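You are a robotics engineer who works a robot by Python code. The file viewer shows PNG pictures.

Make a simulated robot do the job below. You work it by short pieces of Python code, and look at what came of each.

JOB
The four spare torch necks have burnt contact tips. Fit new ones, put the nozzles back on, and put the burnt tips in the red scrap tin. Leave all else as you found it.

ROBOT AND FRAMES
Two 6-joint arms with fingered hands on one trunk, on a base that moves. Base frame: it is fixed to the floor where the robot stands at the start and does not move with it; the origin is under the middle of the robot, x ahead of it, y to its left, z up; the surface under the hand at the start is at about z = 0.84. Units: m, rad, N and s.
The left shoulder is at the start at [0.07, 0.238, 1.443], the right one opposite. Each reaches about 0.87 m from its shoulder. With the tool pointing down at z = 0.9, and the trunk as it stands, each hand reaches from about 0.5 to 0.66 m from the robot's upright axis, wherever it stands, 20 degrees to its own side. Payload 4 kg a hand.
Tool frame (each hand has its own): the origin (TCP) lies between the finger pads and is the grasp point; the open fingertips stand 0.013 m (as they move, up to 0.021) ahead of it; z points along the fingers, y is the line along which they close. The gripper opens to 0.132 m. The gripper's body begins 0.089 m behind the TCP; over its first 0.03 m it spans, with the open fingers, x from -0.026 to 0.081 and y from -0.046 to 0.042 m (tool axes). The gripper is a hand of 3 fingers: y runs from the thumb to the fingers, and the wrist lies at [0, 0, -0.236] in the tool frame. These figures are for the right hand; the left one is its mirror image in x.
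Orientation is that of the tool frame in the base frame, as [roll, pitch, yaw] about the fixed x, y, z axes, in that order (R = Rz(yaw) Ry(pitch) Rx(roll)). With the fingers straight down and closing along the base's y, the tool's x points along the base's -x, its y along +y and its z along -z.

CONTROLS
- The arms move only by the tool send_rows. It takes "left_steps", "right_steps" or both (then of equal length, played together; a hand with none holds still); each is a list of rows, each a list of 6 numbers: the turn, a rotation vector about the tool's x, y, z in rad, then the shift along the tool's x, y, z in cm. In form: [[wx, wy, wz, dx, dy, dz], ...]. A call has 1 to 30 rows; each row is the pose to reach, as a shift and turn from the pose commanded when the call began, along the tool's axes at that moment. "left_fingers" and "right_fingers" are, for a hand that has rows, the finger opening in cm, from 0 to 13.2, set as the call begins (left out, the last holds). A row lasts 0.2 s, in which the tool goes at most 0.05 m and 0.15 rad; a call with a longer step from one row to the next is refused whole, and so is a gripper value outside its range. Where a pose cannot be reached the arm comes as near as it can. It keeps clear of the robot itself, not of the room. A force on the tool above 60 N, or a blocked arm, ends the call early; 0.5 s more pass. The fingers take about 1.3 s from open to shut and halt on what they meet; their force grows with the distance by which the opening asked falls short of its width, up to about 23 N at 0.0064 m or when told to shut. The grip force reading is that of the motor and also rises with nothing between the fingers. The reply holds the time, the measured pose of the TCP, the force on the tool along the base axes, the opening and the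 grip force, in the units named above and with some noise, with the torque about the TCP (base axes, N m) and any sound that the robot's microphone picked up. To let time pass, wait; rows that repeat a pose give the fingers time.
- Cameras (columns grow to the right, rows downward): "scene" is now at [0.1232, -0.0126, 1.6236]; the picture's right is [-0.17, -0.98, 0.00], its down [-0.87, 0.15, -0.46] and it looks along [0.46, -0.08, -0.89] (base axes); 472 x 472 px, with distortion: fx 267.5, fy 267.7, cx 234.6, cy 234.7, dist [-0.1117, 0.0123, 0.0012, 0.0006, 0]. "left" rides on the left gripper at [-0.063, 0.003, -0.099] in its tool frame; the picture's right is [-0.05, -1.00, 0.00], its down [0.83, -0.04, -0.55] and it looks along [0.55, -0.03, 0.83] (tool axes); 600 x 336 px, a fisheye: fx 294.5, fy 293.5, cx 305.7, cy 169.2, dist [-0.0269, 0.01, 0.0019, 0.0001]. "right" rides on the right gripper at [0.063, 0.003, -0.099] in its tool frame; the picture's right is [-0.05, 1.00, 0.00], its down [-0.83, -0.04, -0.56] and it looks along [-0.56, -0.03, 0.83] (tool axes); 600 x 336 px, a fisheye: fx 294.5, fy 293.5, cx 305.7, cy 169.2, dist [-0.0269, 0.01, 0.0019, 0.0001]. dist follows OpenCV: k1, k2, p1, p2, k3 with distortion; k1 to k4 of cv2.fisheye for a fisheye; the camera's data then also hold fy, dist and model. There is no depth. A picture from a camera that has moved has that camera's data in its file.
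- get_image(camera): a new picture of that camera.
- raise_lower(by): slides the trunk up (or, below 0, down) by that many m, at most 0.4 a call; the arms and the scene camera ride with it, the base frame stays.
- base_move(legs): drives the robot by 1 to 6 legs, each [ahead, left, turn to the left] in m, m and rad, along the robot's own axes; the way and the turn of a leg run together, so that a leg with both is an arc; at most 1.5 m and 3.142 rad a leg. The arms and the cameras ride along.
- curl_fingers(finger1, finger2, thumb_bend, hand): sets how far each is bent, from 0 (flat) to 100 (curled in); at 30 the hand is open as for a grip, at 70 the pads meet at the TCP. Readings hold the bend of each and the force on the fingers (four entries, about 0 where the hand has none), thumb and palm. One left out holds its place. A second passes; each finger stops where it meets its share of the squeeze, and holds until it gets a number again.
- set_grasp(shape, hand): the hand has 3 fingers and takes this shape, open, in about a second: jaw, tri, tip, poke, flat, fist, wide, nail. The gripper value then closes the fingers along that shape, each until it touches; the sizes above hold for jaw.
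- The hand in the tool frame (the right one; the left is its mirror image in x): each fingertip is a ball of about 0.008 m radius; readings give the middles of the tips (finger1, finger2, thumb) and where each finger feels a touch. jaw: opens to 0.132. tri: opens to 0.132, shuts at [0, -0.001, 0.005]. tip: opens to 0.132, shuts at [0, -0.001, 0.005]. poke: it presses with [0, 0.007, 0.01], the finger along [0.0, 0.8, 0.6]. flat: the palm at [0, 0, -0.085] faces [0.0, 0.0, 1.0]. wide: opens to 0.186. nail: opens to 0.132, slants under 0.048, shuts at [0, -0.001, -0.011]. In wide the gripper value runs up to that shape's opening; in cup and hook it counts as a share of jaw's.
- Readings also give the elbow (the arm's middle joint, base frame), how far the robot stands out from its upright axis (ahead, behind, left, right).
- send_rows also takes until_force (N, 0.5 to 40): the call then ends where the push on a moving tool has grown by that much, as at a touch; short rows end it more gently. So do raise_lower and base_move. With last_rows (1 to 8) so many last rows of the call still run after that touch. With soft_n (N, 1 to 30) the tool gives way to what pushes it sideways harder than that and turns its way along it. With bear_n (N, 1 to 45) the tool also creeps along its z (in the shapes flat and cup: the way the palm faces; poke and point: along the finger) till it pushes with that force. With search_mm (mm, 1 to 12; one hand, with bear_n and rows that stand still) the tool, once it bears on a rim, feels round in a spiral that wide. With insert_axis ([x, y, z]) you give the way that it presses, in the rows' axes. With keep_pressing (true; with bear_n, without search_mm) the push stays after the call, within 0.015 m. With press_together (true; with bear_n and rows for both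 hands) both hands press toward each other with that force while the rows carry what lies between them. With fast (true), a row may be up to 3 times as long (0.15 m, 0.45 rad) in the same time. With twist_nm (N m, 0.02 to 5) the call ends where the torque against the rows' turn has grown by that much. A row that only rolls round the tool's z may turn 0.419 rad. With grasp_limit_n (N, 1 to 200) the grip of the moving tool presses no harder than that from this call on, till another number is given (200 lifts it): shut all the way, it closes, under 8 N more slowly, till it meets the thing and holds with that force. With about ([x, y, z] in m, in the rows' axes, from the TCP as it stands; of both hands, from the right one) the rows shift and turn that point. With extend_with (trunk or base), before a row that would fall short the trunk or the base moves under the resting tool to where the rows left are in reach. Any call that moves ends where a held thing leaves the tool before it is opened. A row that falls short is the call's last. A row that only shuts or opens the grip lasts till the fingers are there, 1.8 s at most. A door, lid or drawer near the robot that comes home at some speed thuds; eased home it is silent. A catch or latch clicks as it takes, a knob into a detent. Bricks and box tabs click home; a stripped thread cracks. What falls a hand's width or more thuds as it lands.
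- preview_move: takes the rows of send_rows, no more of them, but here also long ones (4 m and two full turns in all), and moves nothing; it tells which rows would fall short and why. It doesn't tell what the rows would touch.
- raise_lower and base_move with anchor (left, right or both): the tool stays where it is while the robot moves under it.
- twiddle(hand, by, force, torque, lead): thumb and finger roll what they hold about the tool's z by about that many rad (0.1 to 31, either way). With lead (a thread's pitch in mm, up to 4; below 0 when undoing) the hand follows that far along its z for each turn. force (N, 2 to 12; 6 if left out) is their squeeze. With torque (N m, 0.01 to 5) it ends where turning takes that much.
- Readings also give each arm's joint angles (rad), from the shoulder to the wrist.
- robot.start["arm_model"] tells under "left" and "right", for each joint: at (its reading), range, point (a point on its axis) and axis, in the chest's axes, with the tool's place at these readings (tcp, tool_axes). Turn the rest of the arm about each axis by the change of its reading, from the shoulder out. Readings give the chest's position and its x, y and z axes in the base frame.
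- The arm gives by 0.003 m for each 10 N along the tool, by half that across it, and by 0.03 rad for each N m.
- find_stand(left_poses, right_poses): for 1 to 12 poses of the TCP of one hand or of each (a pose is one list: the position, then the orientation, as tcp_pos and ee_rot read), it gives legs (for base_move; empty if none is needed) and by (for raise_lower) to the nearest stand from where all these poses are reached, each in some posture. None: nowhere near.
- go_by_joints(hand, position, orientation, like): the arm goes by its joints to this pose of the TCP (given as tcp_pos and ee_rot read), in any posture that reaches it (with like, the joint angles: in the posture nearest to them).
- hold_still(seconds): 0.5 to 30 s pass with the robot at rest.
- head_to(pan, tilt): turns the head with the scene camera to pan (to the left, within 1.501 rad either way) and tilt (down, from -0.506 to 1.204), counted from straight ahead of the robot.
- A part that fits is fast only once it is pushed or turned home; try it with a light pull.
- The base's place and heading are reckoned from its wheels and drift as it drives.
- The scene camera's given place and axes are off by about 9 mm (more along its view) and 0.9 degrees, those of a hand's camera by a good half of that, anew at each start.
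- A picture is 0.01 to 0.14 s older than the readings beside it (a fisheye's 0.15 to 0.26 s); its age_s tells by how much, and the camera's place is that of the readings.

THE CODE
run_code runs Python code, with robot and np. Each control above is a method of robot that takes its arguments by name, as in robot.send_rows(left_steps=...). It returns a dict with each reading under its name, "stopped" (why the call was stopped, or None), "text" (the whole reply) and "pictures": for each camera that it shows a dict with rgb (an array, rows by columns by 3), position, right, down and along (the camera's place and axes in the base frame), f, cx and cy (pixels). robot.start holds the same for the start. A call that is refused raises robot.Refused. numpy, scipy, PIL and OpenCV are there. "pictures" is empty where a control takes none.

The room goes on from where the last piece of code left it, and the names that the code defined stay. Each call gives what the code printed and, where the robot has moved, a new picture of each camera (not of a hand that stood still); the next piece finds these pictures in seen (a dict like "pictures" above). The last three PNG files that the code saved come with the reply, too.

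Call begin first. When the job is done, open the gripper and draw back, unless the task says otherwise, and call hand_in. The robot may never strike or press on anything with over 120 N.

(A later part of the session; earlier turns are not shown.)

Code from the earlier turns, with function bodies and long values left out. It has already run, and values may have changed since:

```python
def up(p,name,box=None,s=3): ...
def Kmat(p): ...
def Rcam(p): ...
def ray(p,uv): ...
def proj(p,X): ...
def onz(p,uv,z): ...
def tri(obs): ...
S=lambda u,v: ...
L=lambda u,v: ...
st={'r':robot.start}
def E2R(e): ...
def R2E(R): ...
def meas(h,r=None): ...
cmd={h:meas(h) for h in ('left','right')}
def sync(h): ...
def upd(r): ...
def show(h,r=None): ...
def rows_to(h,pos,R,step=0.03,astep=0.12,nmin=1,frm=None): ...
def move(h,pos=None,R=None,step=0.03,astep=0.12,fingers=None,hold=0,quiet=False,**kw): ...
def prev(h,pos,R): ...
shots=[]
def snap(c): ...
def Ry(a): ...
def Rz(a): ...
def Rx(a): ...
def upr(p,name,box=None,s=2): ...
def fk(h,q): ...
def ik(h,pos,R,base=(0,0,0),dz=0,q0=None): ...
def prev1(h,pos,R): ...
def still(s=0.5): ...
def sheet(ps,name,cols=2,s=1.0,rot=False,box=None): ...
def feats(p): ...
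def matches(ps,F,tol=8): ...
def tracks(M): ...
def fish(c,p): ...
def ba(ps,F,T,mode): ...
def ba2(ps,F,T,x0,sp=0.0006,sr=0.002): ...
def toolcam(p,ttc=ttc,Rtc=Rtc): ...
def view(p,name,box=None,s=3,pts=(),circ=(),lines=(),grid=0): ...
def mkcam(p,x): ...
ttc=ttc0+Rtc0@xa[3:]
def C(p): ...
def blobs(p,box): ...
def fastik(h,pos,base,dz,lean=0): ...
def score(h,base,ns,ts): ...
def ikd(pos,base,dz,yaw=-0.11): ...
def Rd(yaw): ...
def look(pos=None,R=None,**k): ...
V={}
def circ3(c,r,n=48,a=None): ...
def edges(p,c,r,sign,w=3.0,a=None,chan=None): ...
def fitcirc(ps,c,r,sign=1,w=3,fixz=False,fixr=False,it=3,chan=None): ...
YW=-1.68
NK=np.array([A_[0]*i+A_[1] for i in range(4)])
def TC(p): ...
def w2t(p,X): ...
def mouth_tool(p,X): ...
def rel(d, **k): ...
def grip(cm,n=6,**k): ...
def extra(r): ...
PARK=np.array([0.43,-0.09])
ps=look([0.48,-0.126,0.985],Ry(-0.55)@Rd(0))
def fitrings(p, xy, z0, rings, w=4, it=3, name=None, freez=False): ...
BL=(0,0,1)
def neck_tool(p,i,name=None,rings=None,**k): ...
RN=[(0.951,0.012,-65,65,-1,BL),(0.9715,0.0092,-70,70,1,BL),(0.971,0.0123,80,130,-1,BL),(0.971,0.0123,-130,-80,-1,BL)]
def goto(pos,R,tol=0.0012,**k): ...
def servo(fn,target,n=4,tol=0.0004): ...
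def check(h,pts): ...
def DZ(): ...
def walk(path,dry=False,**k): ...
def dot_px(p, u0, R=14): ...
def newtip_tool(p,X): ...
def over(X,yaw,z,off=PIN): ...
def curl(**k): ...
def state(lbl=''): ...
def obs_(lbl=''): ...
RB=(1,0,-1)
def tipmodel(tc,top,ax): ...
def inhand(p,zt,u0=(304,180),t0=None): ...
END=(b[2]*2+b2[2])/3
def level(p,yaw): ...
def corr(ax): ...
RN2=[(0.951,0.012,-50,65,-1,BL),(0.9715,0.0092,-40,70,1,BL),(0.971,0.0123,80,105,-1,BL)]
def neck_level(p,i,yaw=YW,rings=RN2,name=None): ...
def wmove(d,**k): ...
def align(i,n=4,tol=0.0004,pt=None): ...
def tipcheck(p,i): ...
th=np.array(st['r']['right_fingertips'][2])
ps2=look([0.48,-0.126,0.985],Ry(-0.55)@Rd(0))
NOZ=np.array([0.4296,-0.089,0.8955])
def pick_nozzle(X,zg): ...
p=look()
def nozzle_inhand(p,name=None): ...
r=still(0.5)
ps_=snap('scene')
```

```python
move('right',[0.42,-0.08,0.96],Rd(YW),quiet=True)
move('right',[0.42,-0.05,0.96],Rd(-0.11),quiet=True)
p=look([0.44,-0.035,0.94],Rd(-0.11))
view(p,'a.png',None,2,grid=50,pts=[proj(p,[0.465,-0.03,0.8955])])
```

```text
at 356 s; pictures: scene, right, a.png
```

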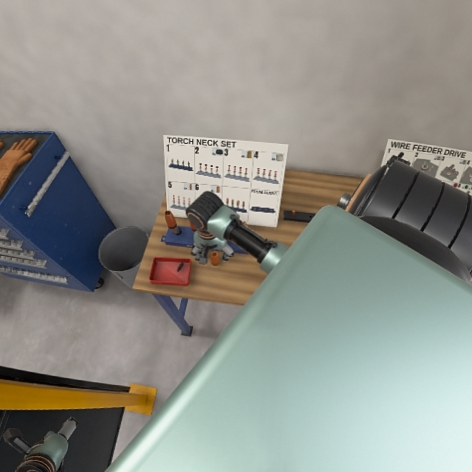

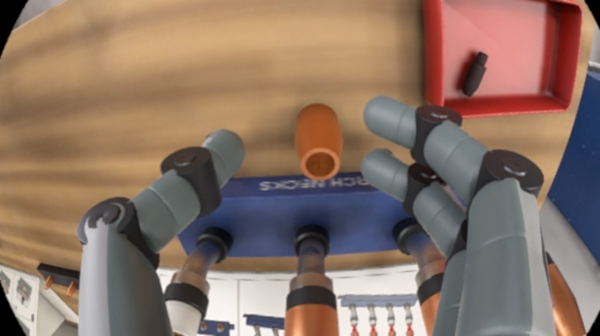

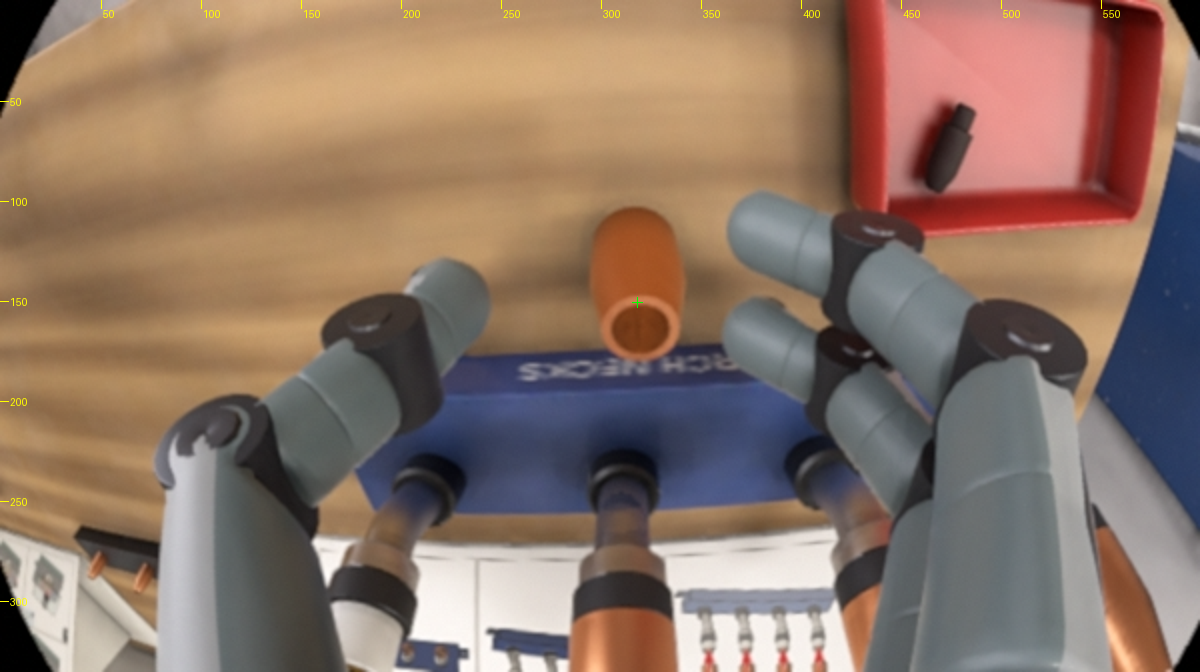

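```python
X=onz(p,(319.5,164),0.8955); c,r_,m=fitcirc([p],X,0.008,fixz=True); print(X,c,r_,m)
def pick_nozzle(X,zg,yaw):
    goto(np.array([X[0],X[1],X[2]+0.022]),Rd(yaw),until_force=5)
    p=servo(lambda p:mouth_tool(p,X)[0],[0,0.001],n=2,tol=0.0006)
    r=rel([0,0,meas('right')[0][2]-zg],step=0.008,until_force=4); assert not r['stopped']
    p=servo(lambda p:mouth_tool(p,X)[0],[0,0.001],n=2,tol=0.0008)
    r=grip(0,8); extra(r)
    p=look(); print(mouth_tool(p,X)); return p
pg=pick_nozzle(c,0.866,-0.11)
rel([0,0,-0.02],step=0.008)
p=look(cmd['right'][0]+[-0.03,0,0.02])
def nozzle_inhand(p,name=None):
    tc=TC(p); c,r_,m=fitcirc([tc],[0,0.002,-0.0297],0.0081,fixz=True,w=7); print('  mouth',c*1000,round(r_*1000,2),round(m,2))
    return c
nozzle_inhand(p)
view(p,'b.png',(230,70,390,250),6,grid=10)
```

```text
[ 0.4737 -0.0304  0.8955] [ 0.4739 -0.0303  0.8955] 0.008073630687596638 0.03793956926146508
  servo [ 0.35 -0.69] [ 0.4743 -0.0305  0.9171]
  servo [-0.58 -0.22] [ 0.4734 -0.0323  0.9156]
  servo [0.3  0.01] [ 0.4742 -0.0309  0.9169]
t=366.2 right pos [ 0.4727 -0.0298  0.8653] rot [ 3.137 -0.004  3.033] F [0.1, 0.9, -0.4] T [0.03, 0.01, 0.0] w 0.0451 gf 0.0 ff [0.1, 0.0, 0.0, 0.1, 0.0, 0.0] stop None
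  servo [-0.62 -1.02] [ 0.4728 -0.0299  0.8655]
  servo [-0.95  0.26] [ 0.4745 -0.0311  0.867 ]
  servo [0.33 0.5 ] [ 0.4741 -0.0323  0.8666]
t=371.5 right pos [ 0.474  -0.0324  0.8664] rot [ 3.137 -0.004  3.033] F [0.5, -0.3, 0.5] T [0.0, -0.03, -0.03] w 0.0222 gf 16.6 ff [8.8, 7.4, 0.0, 0.0, 15.5, 0.1] stop None
  tips [[0.0123, 0.0208, 0.0053], [-0.0125, 0.0182, 0.005], [-0.0008, -0.0181, 0.0042]] [62.0, 63.0, 64.0]
  > right_mean force: [-0.14, -0.22, -0.09]
  > right_touch: [[0.0084, 0.0162, 0.0052], [-0.0087, 0.0143, 0.0058], [0.0014, -0.0122, 0.0045]]
(array([ 0.0006,  0.0048, -0.0291]), np.float64(0.008338512121364527), np.float64(0.08375021135210559))
t=373.2 right pos [ 0.474  -0.0302  0.886 ] rot [-3.138 -0.001  3.032] F [-0.5, -0.6, 0.0] T [-0.01, -0.01, -0.02] w 0.0218 gf 22.4 ff [11.9, 10.6, 0.0, 0.0, 20.3, 0.0] stop None
  mouth [  1.6775   4.5772 -29.7   ] 8.29 0.1
at 375 s; pictures: scene, right, b.png
```

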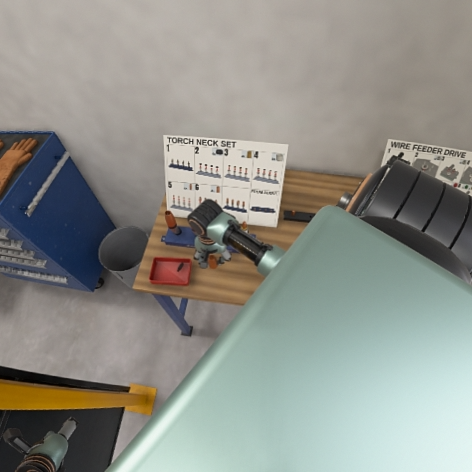

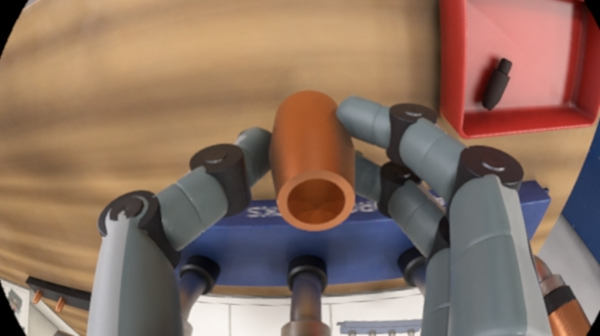

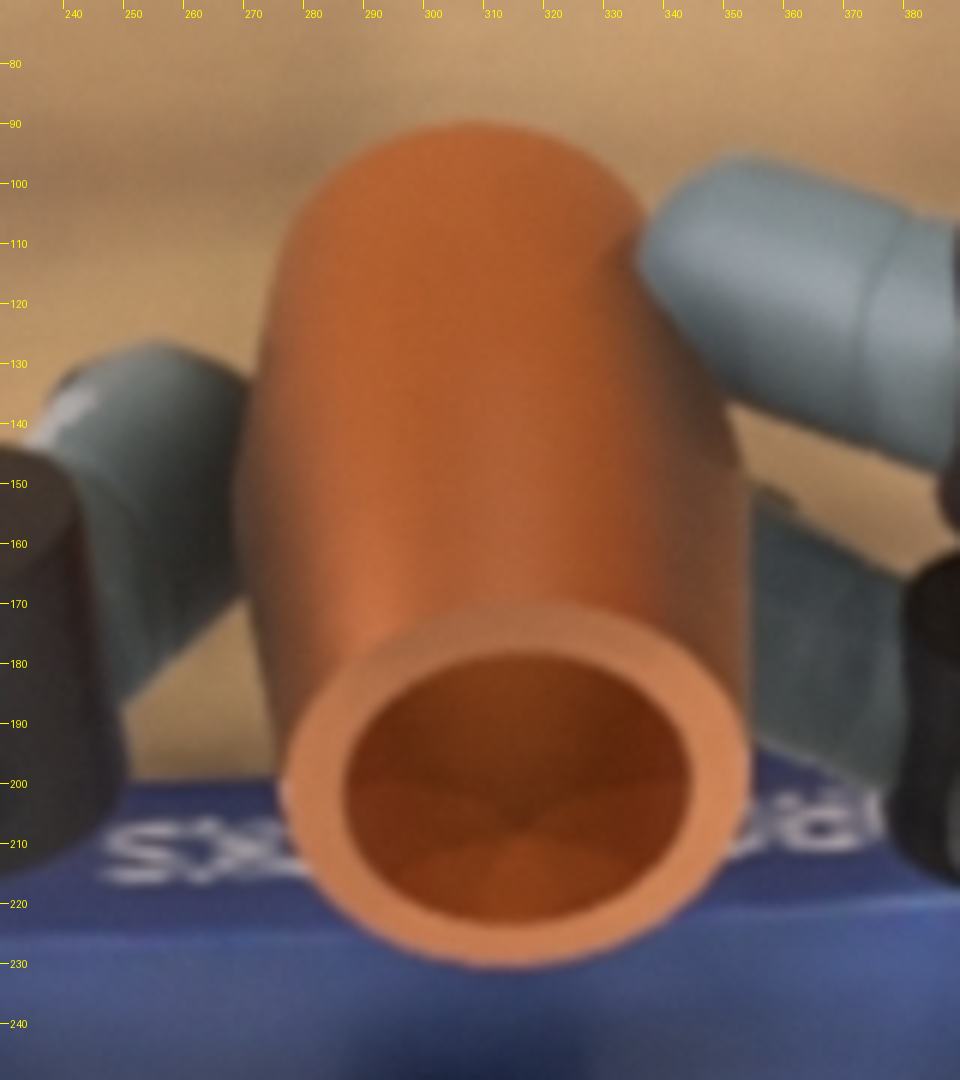

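```python
RG=(1,-1,0)
def nozzle_inhand(p,zt=None,rb=0.0142,L=0.057):
    tc=TC(p); c,r_,m=fitcirc([tc],[0,0.002,-0.0297],0.0081,fixz=True,w=8)
    k=0.0081/r_; c=ttc+(c-ttc)*k
    x,m2,n=fitrings(tc,[0,0.001],c[2],[(-L,rb,-70,50,-1,RG)],w=7); base=np.array([x[0],x[1],c[2]+L])
    ax=(base-c)/np.linalg.norm(base-c); print('  mouth',c*1000,round(m,2),'base',base*1000,round(m2,2),n,'tilt',np.degrees(ax[:2]))
    im=view(p,None,(250,70,370,240),4,lines=[proj(tc,circ3(c,0.0081)),proj(tc,circ3(base,rb,a=np.radians(np.linspace(-90,90,30))))])
    return c,ax,base,np.array(im)
rs=[s for s in shots if s['cam']=='right']
a=nozzle_inhand(rs[-3]); b=nozzle_inhand(rs[-2]); c_=nozzle_inhand(p)
sheet([a[3],b[3],c_[3]],'a.png',3)
```

```text
mouth [  1.4175   1.5635 -30.1626] 0.02 base [ 1.7205  0.8944 26.8374] 0.06 21 tilt [ 0.3045 -0.6725]
  mouth [  2.1853   4.8015 -30.9244] 0.08 base [ 1.9181  2.9982 26.0756] 0.12 21 tilt [-0.2685 -1.8118]
  mouth [  2.9319   4.5761 -31.1897] 0.1 base [ 2.268   2.9609 25.8103] 0.09 21 tilt [-0.667  -1.6228]
at 375 s; pictures: a.png
```

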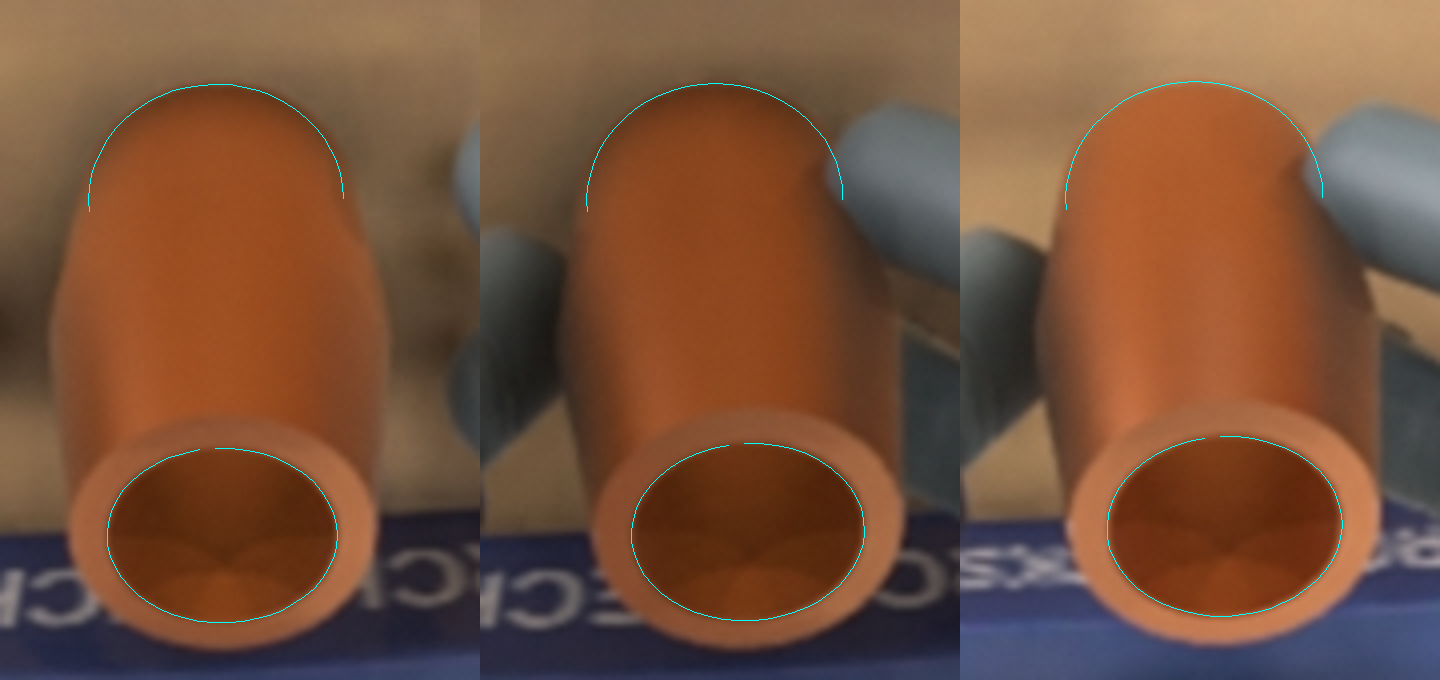

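```python
def nozzle_inhand(p,zt=-0.0295,rb=0.0142,L=0.057):
    tc=TC(p); c,r_,m=fitcirc([tc],[0,0.002,zt],0.0081,fixz=True,w=8)
    x,m2,n=fitrings(tc,[0,0.001],c[2],[(-L,rb,-70,50,-1,RG)],w=7); base=np.array([x[0],x[1],c[2]+L])
    ax=(base-c)/np.linalg.norm(base-c); print('  mouth',c*1000,round(m,2),'base',base*1000,round(m2,2),n,'tilt',np.degrees(ax[:2]))
    return c,ax,base
c,AXN,BAS=nozzle_inhand(p)
RN3=[(0.951,0.012,-55,55,-1,BL)]
def align(i,n=4,tol=0.0004,pt=None,rings=RN2):
    for k in range(n+1):
        p=look(); x,m,nn,Q=neck_level(p,i,rings=rings); e=Q@(END if pt is None else pt); d=x[:2]-e[:2]
        print('  align',np.round(d*1000,2),'end z',round(p['tool'][0][2]-e[2],4),round(m,2),nn)
        if np.hypot(*d)<tol or k==n: break
        assert np.hypot(*d)<0.005
        wmove(Rd(YW)@np.r_[d*0.8,0])
    return p,d,p['tool'][0][2]-e[2]
walk([([0.44,-0.06,0.97],-0.11),([0.46,-0.12,1.05],YW)])
p=look(); c,AXN,BAS=nozzle_inhand(p)
R=Rd(YW)@corr(AXN)
goto(np.array([*NK[0][:2],1.018])-R@BAS,R,step=0.015)
p,d,ze=align(0,n=2,tol=0.0008,pt=BAS,rings=RN3); seq=[p]
r=wmove([0,0,0.977-ze],step=0.004,until_force=3); print(r['stopped'])
p,d,ze=align(0,pt=BAS,rings=RN3); seq.append(p); print(nozzle_inhand(p)[0])
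sheet([np.array(view(q,None,(250,50,370,240),5)) for q in seq],'a.png',2)
```

```text
mouth [  1.5091   4.5774 -29.5   ] 0.1 base [ 1.7427  2.8963 27.5   ] 0.12 21 tilt [ 0.2346 -1.689 ]
t=379.8 right pos [ 0.4605 -0.1198  1.0502] rot [-3.139 -0.001  1.462] F [0.3, -0.1, -1.5] T [0.02, 0.02, 0.0] w 0.0219 gf 22.7 ff [13.3, 11.0, 0.0, 0.0, 20.5, 0.0] stop None
  mouth [  1.2725   4.3605 -29.5   ] 0.07 base [ 1.504   2.5836 27.5   ] 0.1 17 tilt [ 0.2326 -1.7852]
  align [ 0.67 -0.49] end z 1.0191 0.08 19
  align [-0.26  0.06] end z 1.0189 0.06 19
None
  align [-0.97 -0.67] end z 0.9761 0.04 19
  align [-0.21  0.9 ] end z 0.9766 0.09 19
  align [-0.22  0.94] end z 0.9766 0.07 19
  align [ 0.59 -0.95] end z 0.9768 0.08 19
  align [ 0.65 -0.16] end z 0.9759 0.08 19
  mouth [  0.8227   2.4898 -29.5   ] 0.02 base [ 1.6527  2.2805 27.5   ] 0.07 19 tilt [ 0.8342 -0.2104]
[ 0.0008  0.0025 -0.0295]
at 394 s; pictures: scene, right, a.png
```

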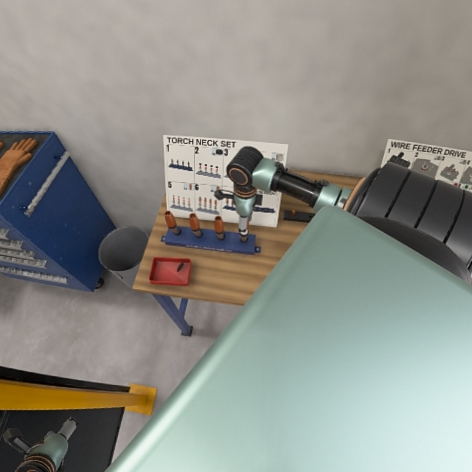

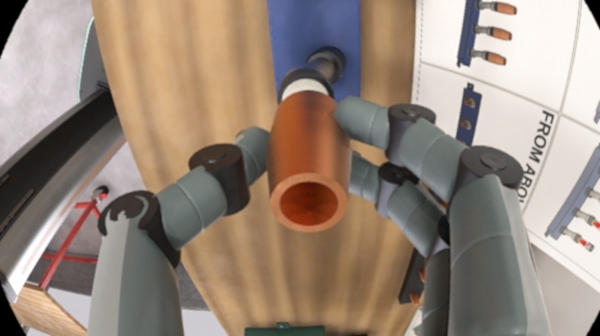

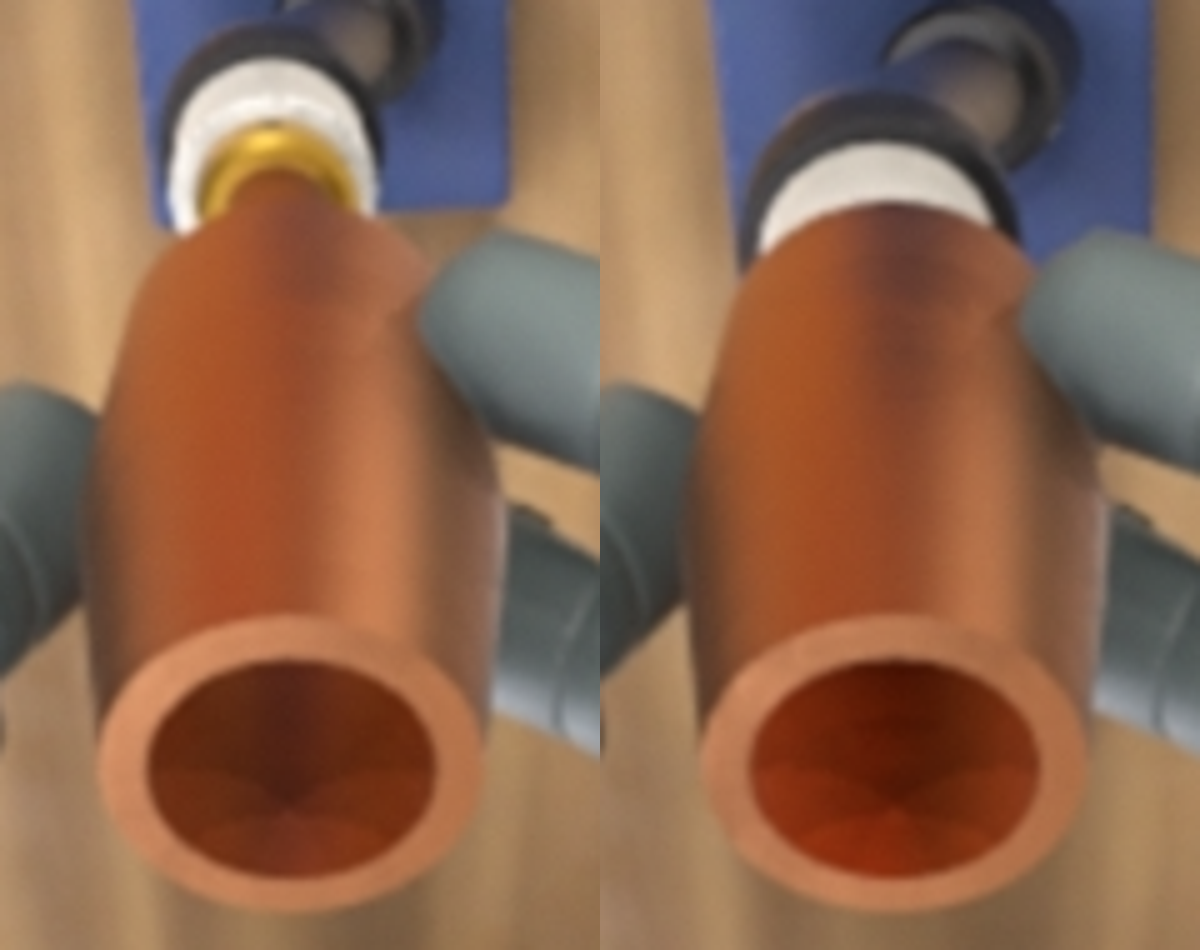

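```python
def reorient(R,pt):
    p0,Rc=cmd['right']; return move('right',p0+Rc@pt-R@pt,R,quiet=True)
c,AXN,BAS=nozzle_inhand(p); reorient(Rd(YW)@corr(AXN),BAS)
p,d,ze=align(0,n=3,tol=0.0006,pt=BAS,rings=RN3)
def heard(r): return [l for l in r['text'].split('\n') if 'heard' in l]
for k in range(5):
    r=wmove([0,0,-0.003],step=0.001,hold=3,until_force=8); f=r.get('right_mean force',r['right_ft_force'])
    print(r['right_tcp_pos'],f,r['right_ft_torque'],r['stopped'],heard(r))
    if r['stopped'] or f[2]>5: break
p=look(); nozzle_inhand(p); view(p,'a.png',(250,50,370,240),5)
```

```text
mouth [  0.8227   2.4898 -29.5   ] 0.02 base [ 1.6527  2.2805 27.5   ] 0.07 19 tilt [ 0.8342 -0.2104]
  align [-0.75  0.3 ] end z 0.9764 0.06 19
  align [-0.64 -0.18] end z 0.9771 0.09 19
  align [0.53 0.24] end z 0.9772 0.06 19
[0.5311, -0.1274, 1.0008] [-0.12, 0.14, -0.84] [-0.03, -0.01, -0.01] None []
[0.5296, -0.1271, 0.9988] [0.04, -0.23, -0.84] [-0.01, 0.02, -0.01] None []
[0.5296, -0.1279, 0.9946] [0.15, 0.02, -0.47] [0.0, 0.01, 0.01] None []
[0.5298, -0.1277, 0.9919] [-0.2, 0.21, -1.1] [0.02, -0.03, 0.02] None []
[0.5283, -0.1282, 0.9904] [-0.39, -0.07, -0.67] [0.04, -0.02, 0.01] None []
  mouth [  0.2745   3.3861 -29.5   ] 0.04 base [ 1.9436  2.4753 27.5   ] 0.14 20 tilt [ 1.6768 -0.915 ]
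at 406 s; pictures: scene, right, a.png
```

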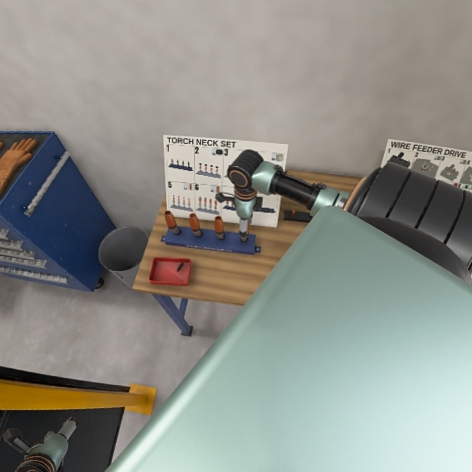

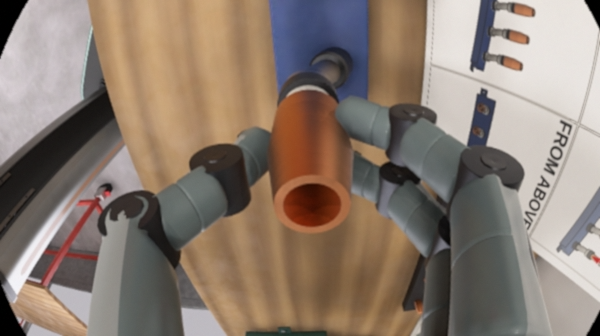

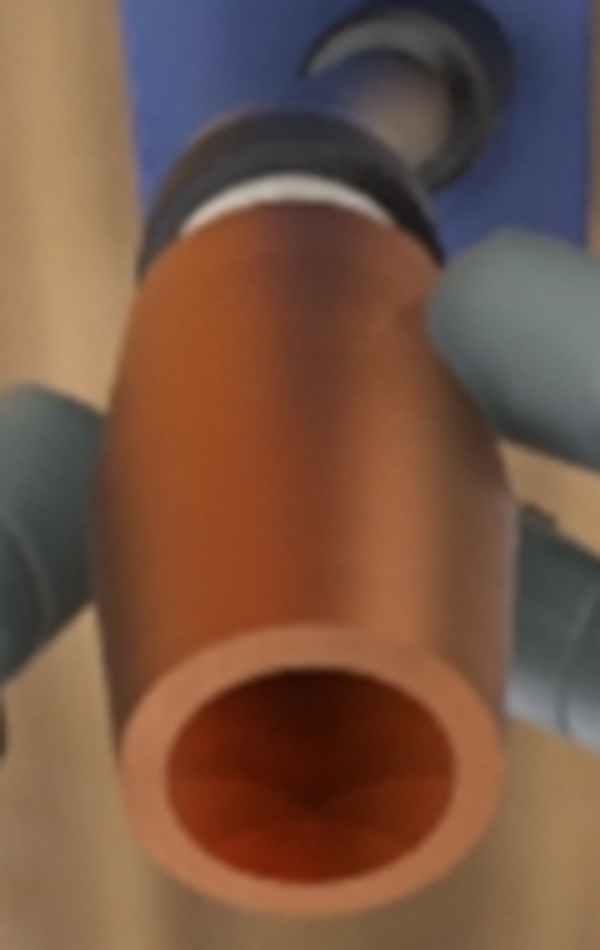

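```python
for k in range(12):
    r=wmove([0,0,-0.0025],step=0.00125,hold=3,until_force=15); f=r.get('right_mean force',r['right_ft_force'])
    print(r['right_tcp_pos'],f,r['right_ft_torque'],r['stopped'],heard(r))
    if r['stopped'] or f[2]>21: break
p=look(); nozzle_inhand(p); view(p,'a.png',(250,50,370,240),5)
```

```text
[0.5292, -0.1282, 0.9871] [-0.31, 0.65, -0.64] [0.02, 0.04, -0.02] None []
[0.5301, -0.1275, 0.9855] [-0.8, -0.03, 1.41] [-0.01, -0.02, 0.01] None []
[0.5289, -0.1272, 0.9838] [0.1, -0.56, 3.09] [-0.01, 0.02, 0.0] None []
[0.5279, -0.1271, 0.982] [-0.09, 0.07, 6.18] [0.01, -0.04, -0.02] None []
!! off by 0.006191536463610808 0.008136306270779155 time: 412.1
left_tcp_pos: [-0.0407, 0.2584, 1.0197]
left_ee_rot: [-3.141, 0.45, -2.214]
left_ft_force: [-0.3, 0.1, 0.2]
left_mean force: [0.02, 0.15, -0.12]
left_ft_torque: [0.02, -0.02, -0.01]
left_gripper_width: 0.0194
left_grip_force: 0.1
left_shape: jaw
left_bend: [64.0, 64.0, 64.0]
left_finger 
[0.5291, -0.1269, 0.9822] [-0.13, -0.17, 8.61] [0.03, -0.02, -0.02] None []
[0.5287, -0.1259, 0.9795] [-0.86, -0.89, 11.53] [-0.03, -0.04, 0.01] None []
[0.5292, -0.1274, 0.9766] [-0.08, -0.84, 9.31] [-0.01, -0.01, 0.01] None ['heard: snap']
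[0.5291, -0.1266, 0.9766] [-1.13, -2.19, 13.15] [0.02, -0.02, -0.04] None []
[0.529, -0.1267, 0.9761] [-1.23, -1.68, 17.01] [0.02, -0.06, 0.0] None []
[0.5274, -0.1275, 0.9746] [-1.54, -4.26, 21.3] [-0.01, -0.1, 0.02] None []
  mouth [ -1.7813   4.396  -29.5   ] 0.06 base [ 1.4823  2.81   27.5   ] 0.12 21 tilt [ 3.2739 -1.591 ]
at 419 s; pictures: scene, right, left, a.png
```

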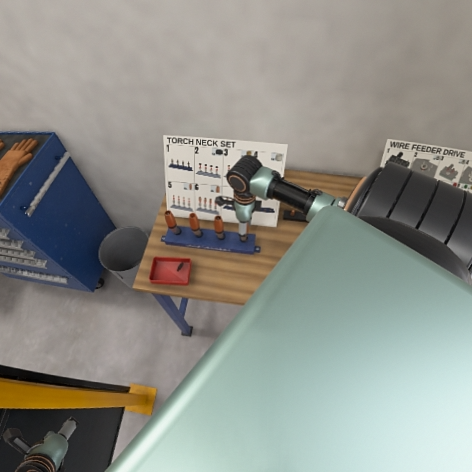

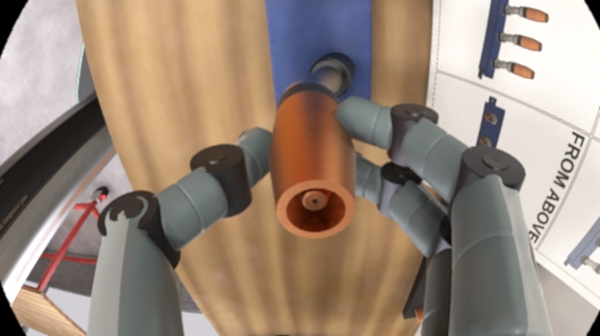

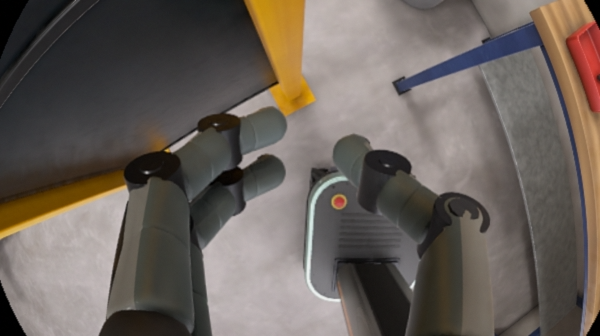

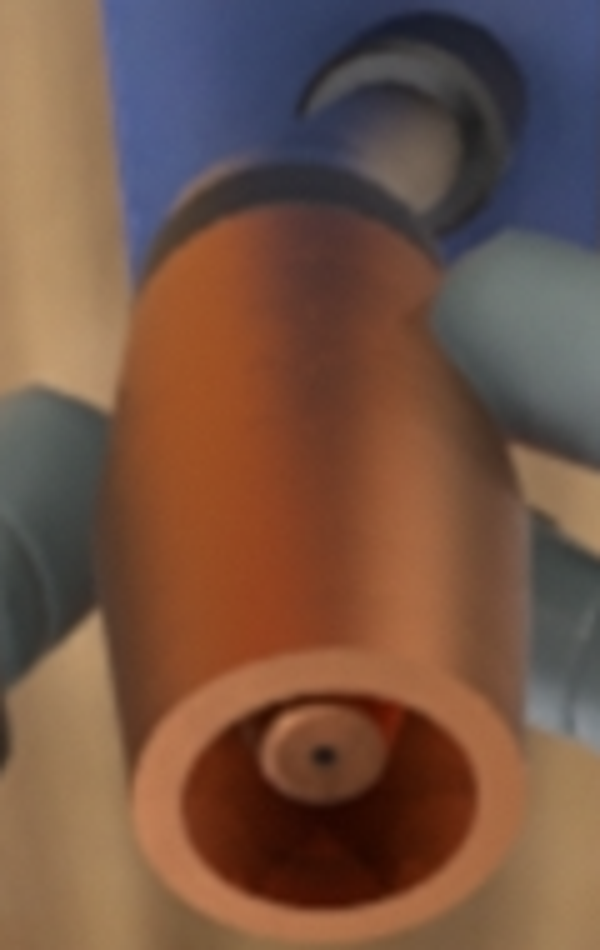

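```python
def fz(r): return r.get('right_mean force',r['right_ft_force'])
def push(dz,n=3,**k):
    # force-guided step: keeps the commanded pose, no resync unless stopped
    p0,Rc=cmd['right']; d=Rc.T@np.array([0,0,dz])*100
    rows=[[0,0,0]+[float(x) for x in d/2]]+[[0,0,0]+[float(x) for x in d]]*(1+n)
    r=upd(robot.send_rows(right_steps=rows,**k)); cmd['right']=(p0+np.array([0,0,dz]),Rc)
    if r['stopped']: sync('right')
    print('  push',r['right_tcp_pos'],fz(r),r['stopped'] or '',heard(r)); return r
def pulltest():
    for k in range(10):
        r=push(0.003 if fz(st['r'])[2]>6 else 0.0012)
        if fz(r)[2]<-3.5: break
    ok=fz(r)[2]<-3.5
    push(-0.0014); return ok
print(pulltest())
r=grip(4.6,6); extra(r); sync('right')
wmove([0,0,0.055],step=0.012)
goto(np.array([*NK[0][:2],1.04]),Rd(YW))
p=look(); c,r_,m=mouth_tool(p,NK[0]); print(c,r_,p['tool'][0]+p['tool'][1]@c)
sheet([np.array(view(q,None,(250,30,370,160),5)) for q in (V[0,2],p)],'a.png',2)
```

```text
push [0.5274, -0.1276, 0.975] [-1.38, -2.83, 15.06]  []
  push [0.5285, -0.1275, 0.9756] [-1.78, -0.21, 9.16]  []
  push [0.5285, -0.1275, 0.976] [-1.61, 0.68, 4.42]  []
  push [0.5278, -0.1278, 0.9765] [-1.56, 0.77, 2.3]  []
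  push [0.5279, -0.1277, 0.9767] [-2.79, -0.06, 0.47]  []
  push [0.528, -0.1279, 0.977] [-2.8, 0.82, -1.64]  []
  push [0.529, -0.1281, 0.9768] [-2.91, 0.44, -3.92]  []
  push [0.5291, -0.1281, 0.9767] [-2.66, 0.59, -2.59]  []
True
t=429.7 right pos [ 0.53   -0.1278  0.9756] rot [3.135 0.012 1.462] F [0.4, -0.4, 0.4] T [-0.01, 0.02, 0.0] w 0.0469 gf 0.1 ff [0.1, 0.0, 0.1, 0.1, 0.0, 0.0] stop None
  tips [[0.012, 0.0311, 0.0049], [-0.0117, 0.0298, 0.0058], [0.0008, -0.0321, 0.0041]] [56.0, 57.0, 55.0]
  > right_mean force: [-0.55, 0.48, -0.62]
[0.0003 0.001  0.0329] 0.008092355161030136 [ 0.5324 -0.1256  1.0075]
at 435 s; pictures: scene, right, a.png
```

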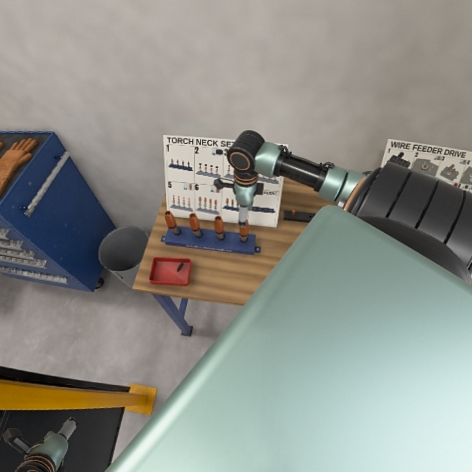

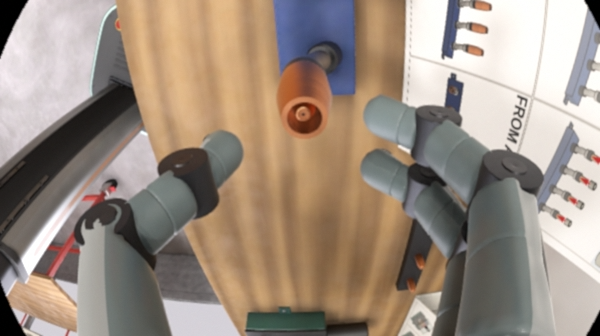

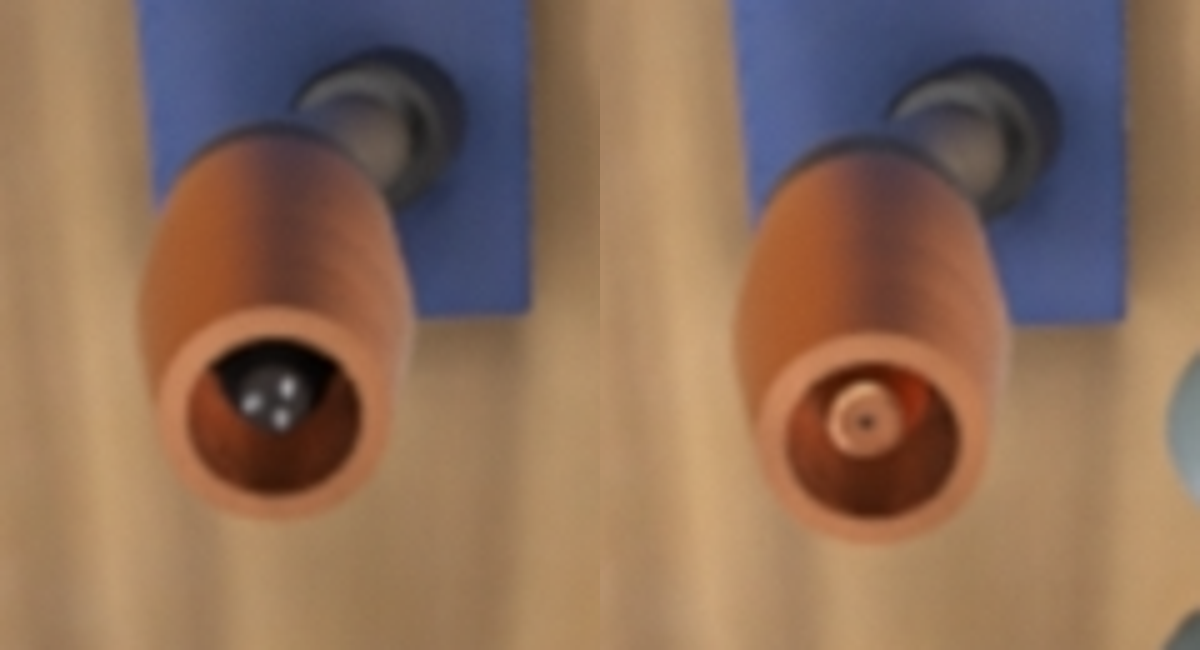

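```python
def pull_nozzle(i):
    X=NK[i]
    goto(np.array([X[0],X[1],1.03]),Rd(YW))
    p=servo(lambda p:mouth_tool(p,X)[0],[0,0.001],n=2,tol=0.0007)
    r=rel([0,0,meas('right')[0][2]-0.978],step=0.008,until_force=4); assert not r['stopped']
    p=servo(lambda p:mouth_tool(p,X)[0],[0,0.0012],n=2,tol=0.0008)
    r=grip(0,8,grasp_limit_n=200); extra(r); still(0.8)
    for k in range(14):
        r=push(0.003,n=1,until_force=15)
        assert fz(r)[2]>-25
        if meas('right')[0][2]>0.997: break
    assert meas('right')[0][2]>0.995
    p=look(); nozzle_inhand(p)
    r=move('right',[*cmd['right'][0][:2],1.054],step=0.008,until_force=5); assert not r['stopped']
    p=look(); return p
def park_nozzle(i):
    ok=walk([([NK[i][0]-0.05,NK[i][1]-0.01,1.04],YW),([0.45,NK[i][1]*0.5-0.05,0.985],YW),([*PARK,0.95],YW),([*PARK,0.885],YW)]); assert ok
    r=rel([0,0,0.025],step=0.002,until_force=3); assert abs(meas('right')[0][2]-0.866)<0.004
    r=grip(4.6,6)
    rel([0,0,-0.06],step=0.015,quiet=True)
    p=look(); c,r_,m=mouth_tool(p,[*PARK,0.8955]); X=p['tool'][0]+p['tool'][1]@c; print('parked',X,r_,m); return X,p
p=pull_nozzle(1); up(p,'a.png',None,2)
```

```text
servo [-0.11 -0.1 ] [ 0.5391 -0.046   1.0298]
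t=441.3 right pos [ 0.5398 -0.0458  0.9778] rot [-3.138 -0.003  1.462] F [-0.1, 0.3, -0.6] T [0.0, 0.01, 0.0] w 0.0469 gf 0.0 ff [0.1, 0.0, 0.0, 0.1, 0.0, 0.0] stop None
  servo [-0.8  -0.66] [ 0.54   -0.0459  0.9781]
  servo [-0.96 -0.85] [ 0.5396 -0.0461  0.9788]
  servo [0.54 0.13] [ 0.5382 -0.0472  0.9782]
t=447.9 right pos [ 0.538  -0.0472  0.9778] rot [-3.137 -0.001  1.466] F [-0.8, -1.1, -0.3] T [0.02, 0.01, 0.0] w 0.0226 gf 22.4 ff [10.9, 10.3, 0.0, 0.0, 20.8, 0.0] stop None
  tips [[0.0124, 0.0186, 0.0051], [-0.0116, 0.0172, 0.0049], [-0.0001, -0.02, 0.0036]] [64.0, 64.0, 63.0]
  > right_mean force: [-0.5, -0.19, 0.15]
  > right_touch: [[0.0078, 0.0143, 0.0053], [-0.0078, 0.014, 0.0045], [0.001, -0.0141, 0.0037]]
  push [0.538, -0.0474, 0.9785] [-0.5, 0.5, -4.6]  []
  push [0.5393, -0.0459, 0.9803] [0.2, -0.7, -11.2]  []
  push [0.5363, -0.0474, 0.9877] [0.2, 0.2, -0.5]  ['heard: pop']
  push [0.5378, -0.0457, 0.9905] [0.7, -0.5, -0.9]  []
  push [0.5375, -0.0471, 0.9931] [0.0, 0.0, -0.8]  []
  push [0.5379, -0.047, 0.9971] [-0.5, -0.5, -0.5]  []
  mouth [  1.0519   1.9968 -29.5   ] 0.03 base [ 1.3987  1.0375 27.5   ] 0.11 20 tilt [ 0.3486 -0.9641]
t=458.1 right pos [ 0.5376 -0.0457  1.0546] rot [-3.139 -0.004  1.463] F [0.3, 0.5, -0.3] T [-0.02, 0.03, -0.02] w 0.0226 gf 23.3 ff [12.5, 10.7, 0.1, 0.0, 19.6, 0.0] stop None
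at 459 s; pictures: scene, right, a.png
```

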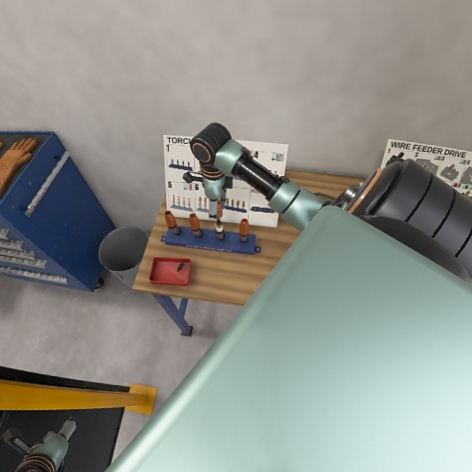

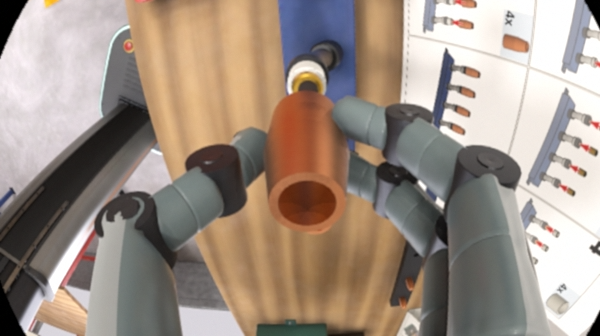

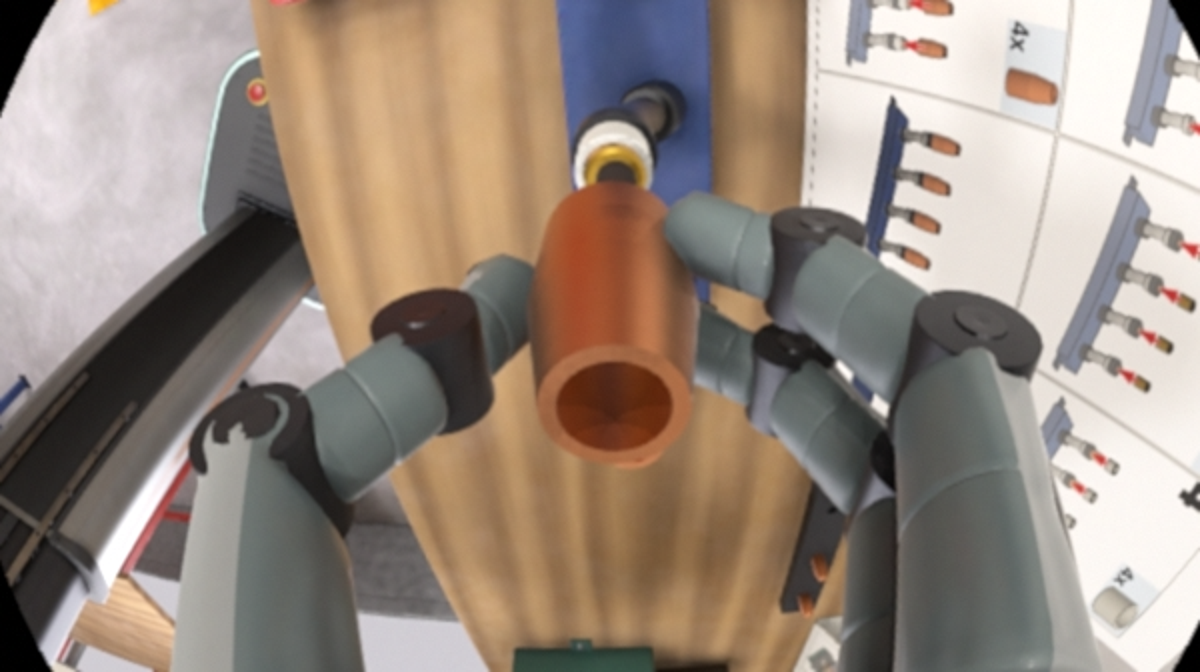

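```python
NOZ,p=park_nozzle(1)
def pinch_ready():
    if st['r']['right_shape']!='tip': upd(robot.set_grasp(shape='tip',hand='right'))
    grip(2.6,7,grasp_limit_n=5)
    upd(robot.curl_fingers(hand='right',finger1=56,finger2=63,thumb_bend=64))
def to_neck(i,z=1.03):
    ok=walk([([0.45,NK[i][1]*0.5-0.05,0.985],YW),([NK[i][0]-0.055,NK[i][1]-0.01,1.03],YW),([NK[i][0]-0.01,NK[i][1],z],YW)]); assert ok
def take_burnt(i):
    goto(*over(NK[i],YW,1.02,off=[-0.0062,0.0005]))
    p=servo(lambda p:neck_level(p,i,rings=RN)[0],[-0.0062,0.0005],n=2,tol=0.0007)
    r=rel([0,0,meas('right')[0][2]-0.9955],step=0.006,until_force=3); assert not r['stopped']
    p=servo(lambda p:neck_level(p,i)[0],[-0.0062,0.0005],n=4,tol=0.0005); seq=[p]
    upd(robot.curl_fingers(hand='right',thumb_bend=68.6)); still(0.5)
    upd(robot.curl_fingers(hand='right',finger2=72)); still(0.8)
    seq.append(look()); state('pinch')
    r=wmove([0,0,0.005],step=0.002,until_force=3); seq.append(look()); state('5mm')
    ff=st['r']['right_finger forces']
    if ff[1]>1.5 and ff[4]>1.5 and not r['stopped']:
        r=wmove([0,0,0.04],step=0.005,until_force=3); seq.append(look()); state('out')
    sheet([np.array(view(q,None,(250,70,360,210),3.6)) for q in seq],'a.png',4)
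rel([0,0,-0.02],quiet=True); pinch_ready(); to_neck(1); take_burnt(1)
```

```text
t=463.1 right pos [ 0.4275 -0.0874  0.8868] rot [-3.137 -0.004  1.463] F [0.5, 0.0, -1.1] T [-0.05, -0.04, 0.0] w 0.0226 gf 23.1 ff [13.1, 10.8, 0.1, 0.1, 19.5, 0.0] stop None
t=466.3 right pos [ 0.4293 -0.0891  0.8644] rot [-3.139 -0.004  1.463] F [-0.4, -0.7, 1.3] T [-0.03, 0.0, 0.0] w 0.0224 gf 23.2 ff [14.6, 11.6, 0.0, 0.0, 21.1, 0.0] stop stopped in row 13 (right hand): the force on the tool changed by as much as was asked; the commanded pose now lies on the row's line, as far along as the tool got
t=468.5 right pos [ 0.4293 -0.089   0.8644] rot [-3.139 -0.004  1.463] F [0.3, -0.2, -0.6] T [-0.01, 0.02, -0.01] w 0.0456 gf 0.1 ff [0.0, 0.0, 0.0, 0.0, 0.1, 0.1] stop None
  tips [[0.012, 0.03, 0.0047], [-0.0119, 0.0297, 0.005], [-0.0002, -0.0321, 0.0041]] [56.0, 56.0, 56.0]
parked [ 0.4319 -0.0871  0.8955] 0.008070653853633964 0.023639957942191495
t=475.5 right pos [ 0.4296 -0.0871  0.9444] rot [-3.139 -0.004  1.463] F [0.8, 0.1, 0.2] T [0.02, 0.04, 0.01] w 0.0269 gf 0.0 ff [0.1, 0.0, 0.0, 0.0, 0.0, 0.0] stop None
  tips [[0.0116, 0.0201, 0.0053], [-0.0116, 0.0213, 0.0046], [-0.0004, -0.022, 0.0044]] [63.0, 62.0, 61.0]
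t=479.5 right pos [ 0.5312 -0.044   1.0293] rot [-3.14   0.005  1.464] F [0.4, 0.3, 0.3] T [-0.03, 0.01, -0.02] w 0.0363 gf 0.0 ff [0.1, 0.1, 0.1, 0.1, 0.1, 0.0] stop None
  servo [-0.67  1.42] [ 0.5392 -0.0386  1.0197]
  servo [0.74 0.18] [ 0.5407 -0.0392  1.0197]
  servo [-0.3  -0.85] [ 0.5415 -0.0385  1.0199]
t=486.7 right pos [ 0.5403 -0.0407  0.9954] rot [ 3.138 -0.004  1.465] F [-0.5, -0.3, 0.2] T [0.01, -0.01, -0.01] w 0.0363 gf 0.1 ff [0.0, 0.1, 0.0, 0.1, 0.0, 0.1] stop None
  servo [ 1.12 -0.66] [ 0.5404 -0.041   0.9955]
  servo [-0.39  0.55] [ 0.54   -0.0389  0.9944]
  servo [-0.38 -0.62] [ 0.5398 -0.0395  0.9951]
  servo [-0.32  0.45] [ 0.5387 -0.0392  0.9947]
  servo [0.64 0.14] [ 0.5399 -0.0399  0.9945]
pinch t=496.0 [0.5398, -0.0398, 0.9949] ff [0.1, 1.9] 1.7 tips [[-0.0118, 0.0121, 0.0062], [0.0001, -0.0123, 0.0043]] [56.0, 68.0, 69.0] mean [0.27, 0.03, 0.71]
5mm t=497.6 [0.5405, -0.0391, 1.002] ff [0.0, 1.5] 1.6 tips [[-0.0118, 0.0121, 0.0062], [0.0001, -0.0123, 0.0043]] [56.0, 68.0, 69.0] mean [0.2, 0.15, -0.22]
at 498 s; pictures: scene, right, a.png
```

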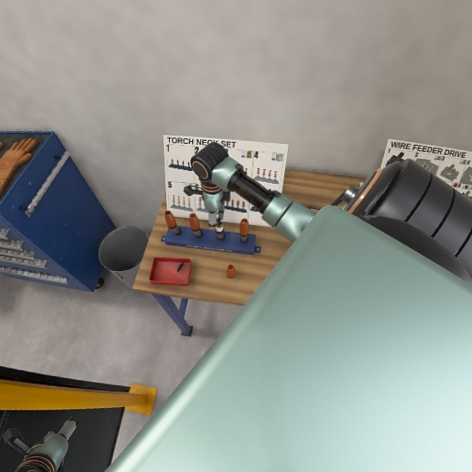

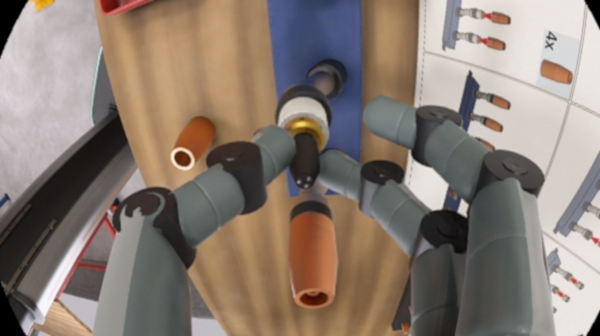

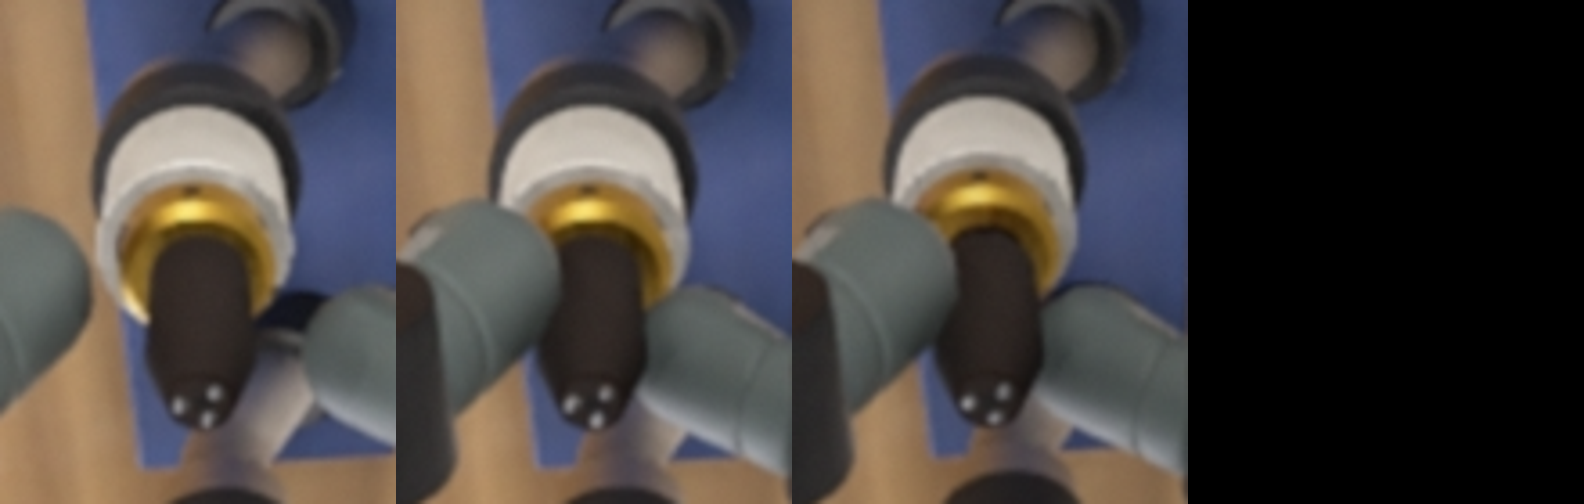

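```python
upd(robot.curl_fingers(hand='right',finger2=74)); still(0.8); seq=[look()]; state('firm')
ff=st['r']['right_finger forces']
if ff[1]>1.4 and ff[4]>1.4:
    r=wmove([0,0,0.04],step=0.005,until_force=3); seq.append(look()); state('out')
sheet([np.array(view(q,None,(250,70,360,210),3.6)) for q in seq],'a.png',2)
```

```text
firm t=500.0 [0.5405, -0.039, 1.002] ff [0.1, 2.1] 1.9 tips [[-0.0122, 0.0103, 0.0045], [-0.0004, -0.0141, 0.0055]] [56.0, 69.0, 68.0] mean [-0.23, 0.01, -0.41]
out t=502.9 [0.5406, -0.0394, 1.0406] ff [0.1, 2.0] 2.0 tips [[-0.0122, 0.0103, 0.0045], [-0.0004, -0.0141, 0.0055]] [56.0, 69.0, 68.0] mean [-0.35, 0.06, -0.1]
at 503 s; pictures: scene, right, a.png
```

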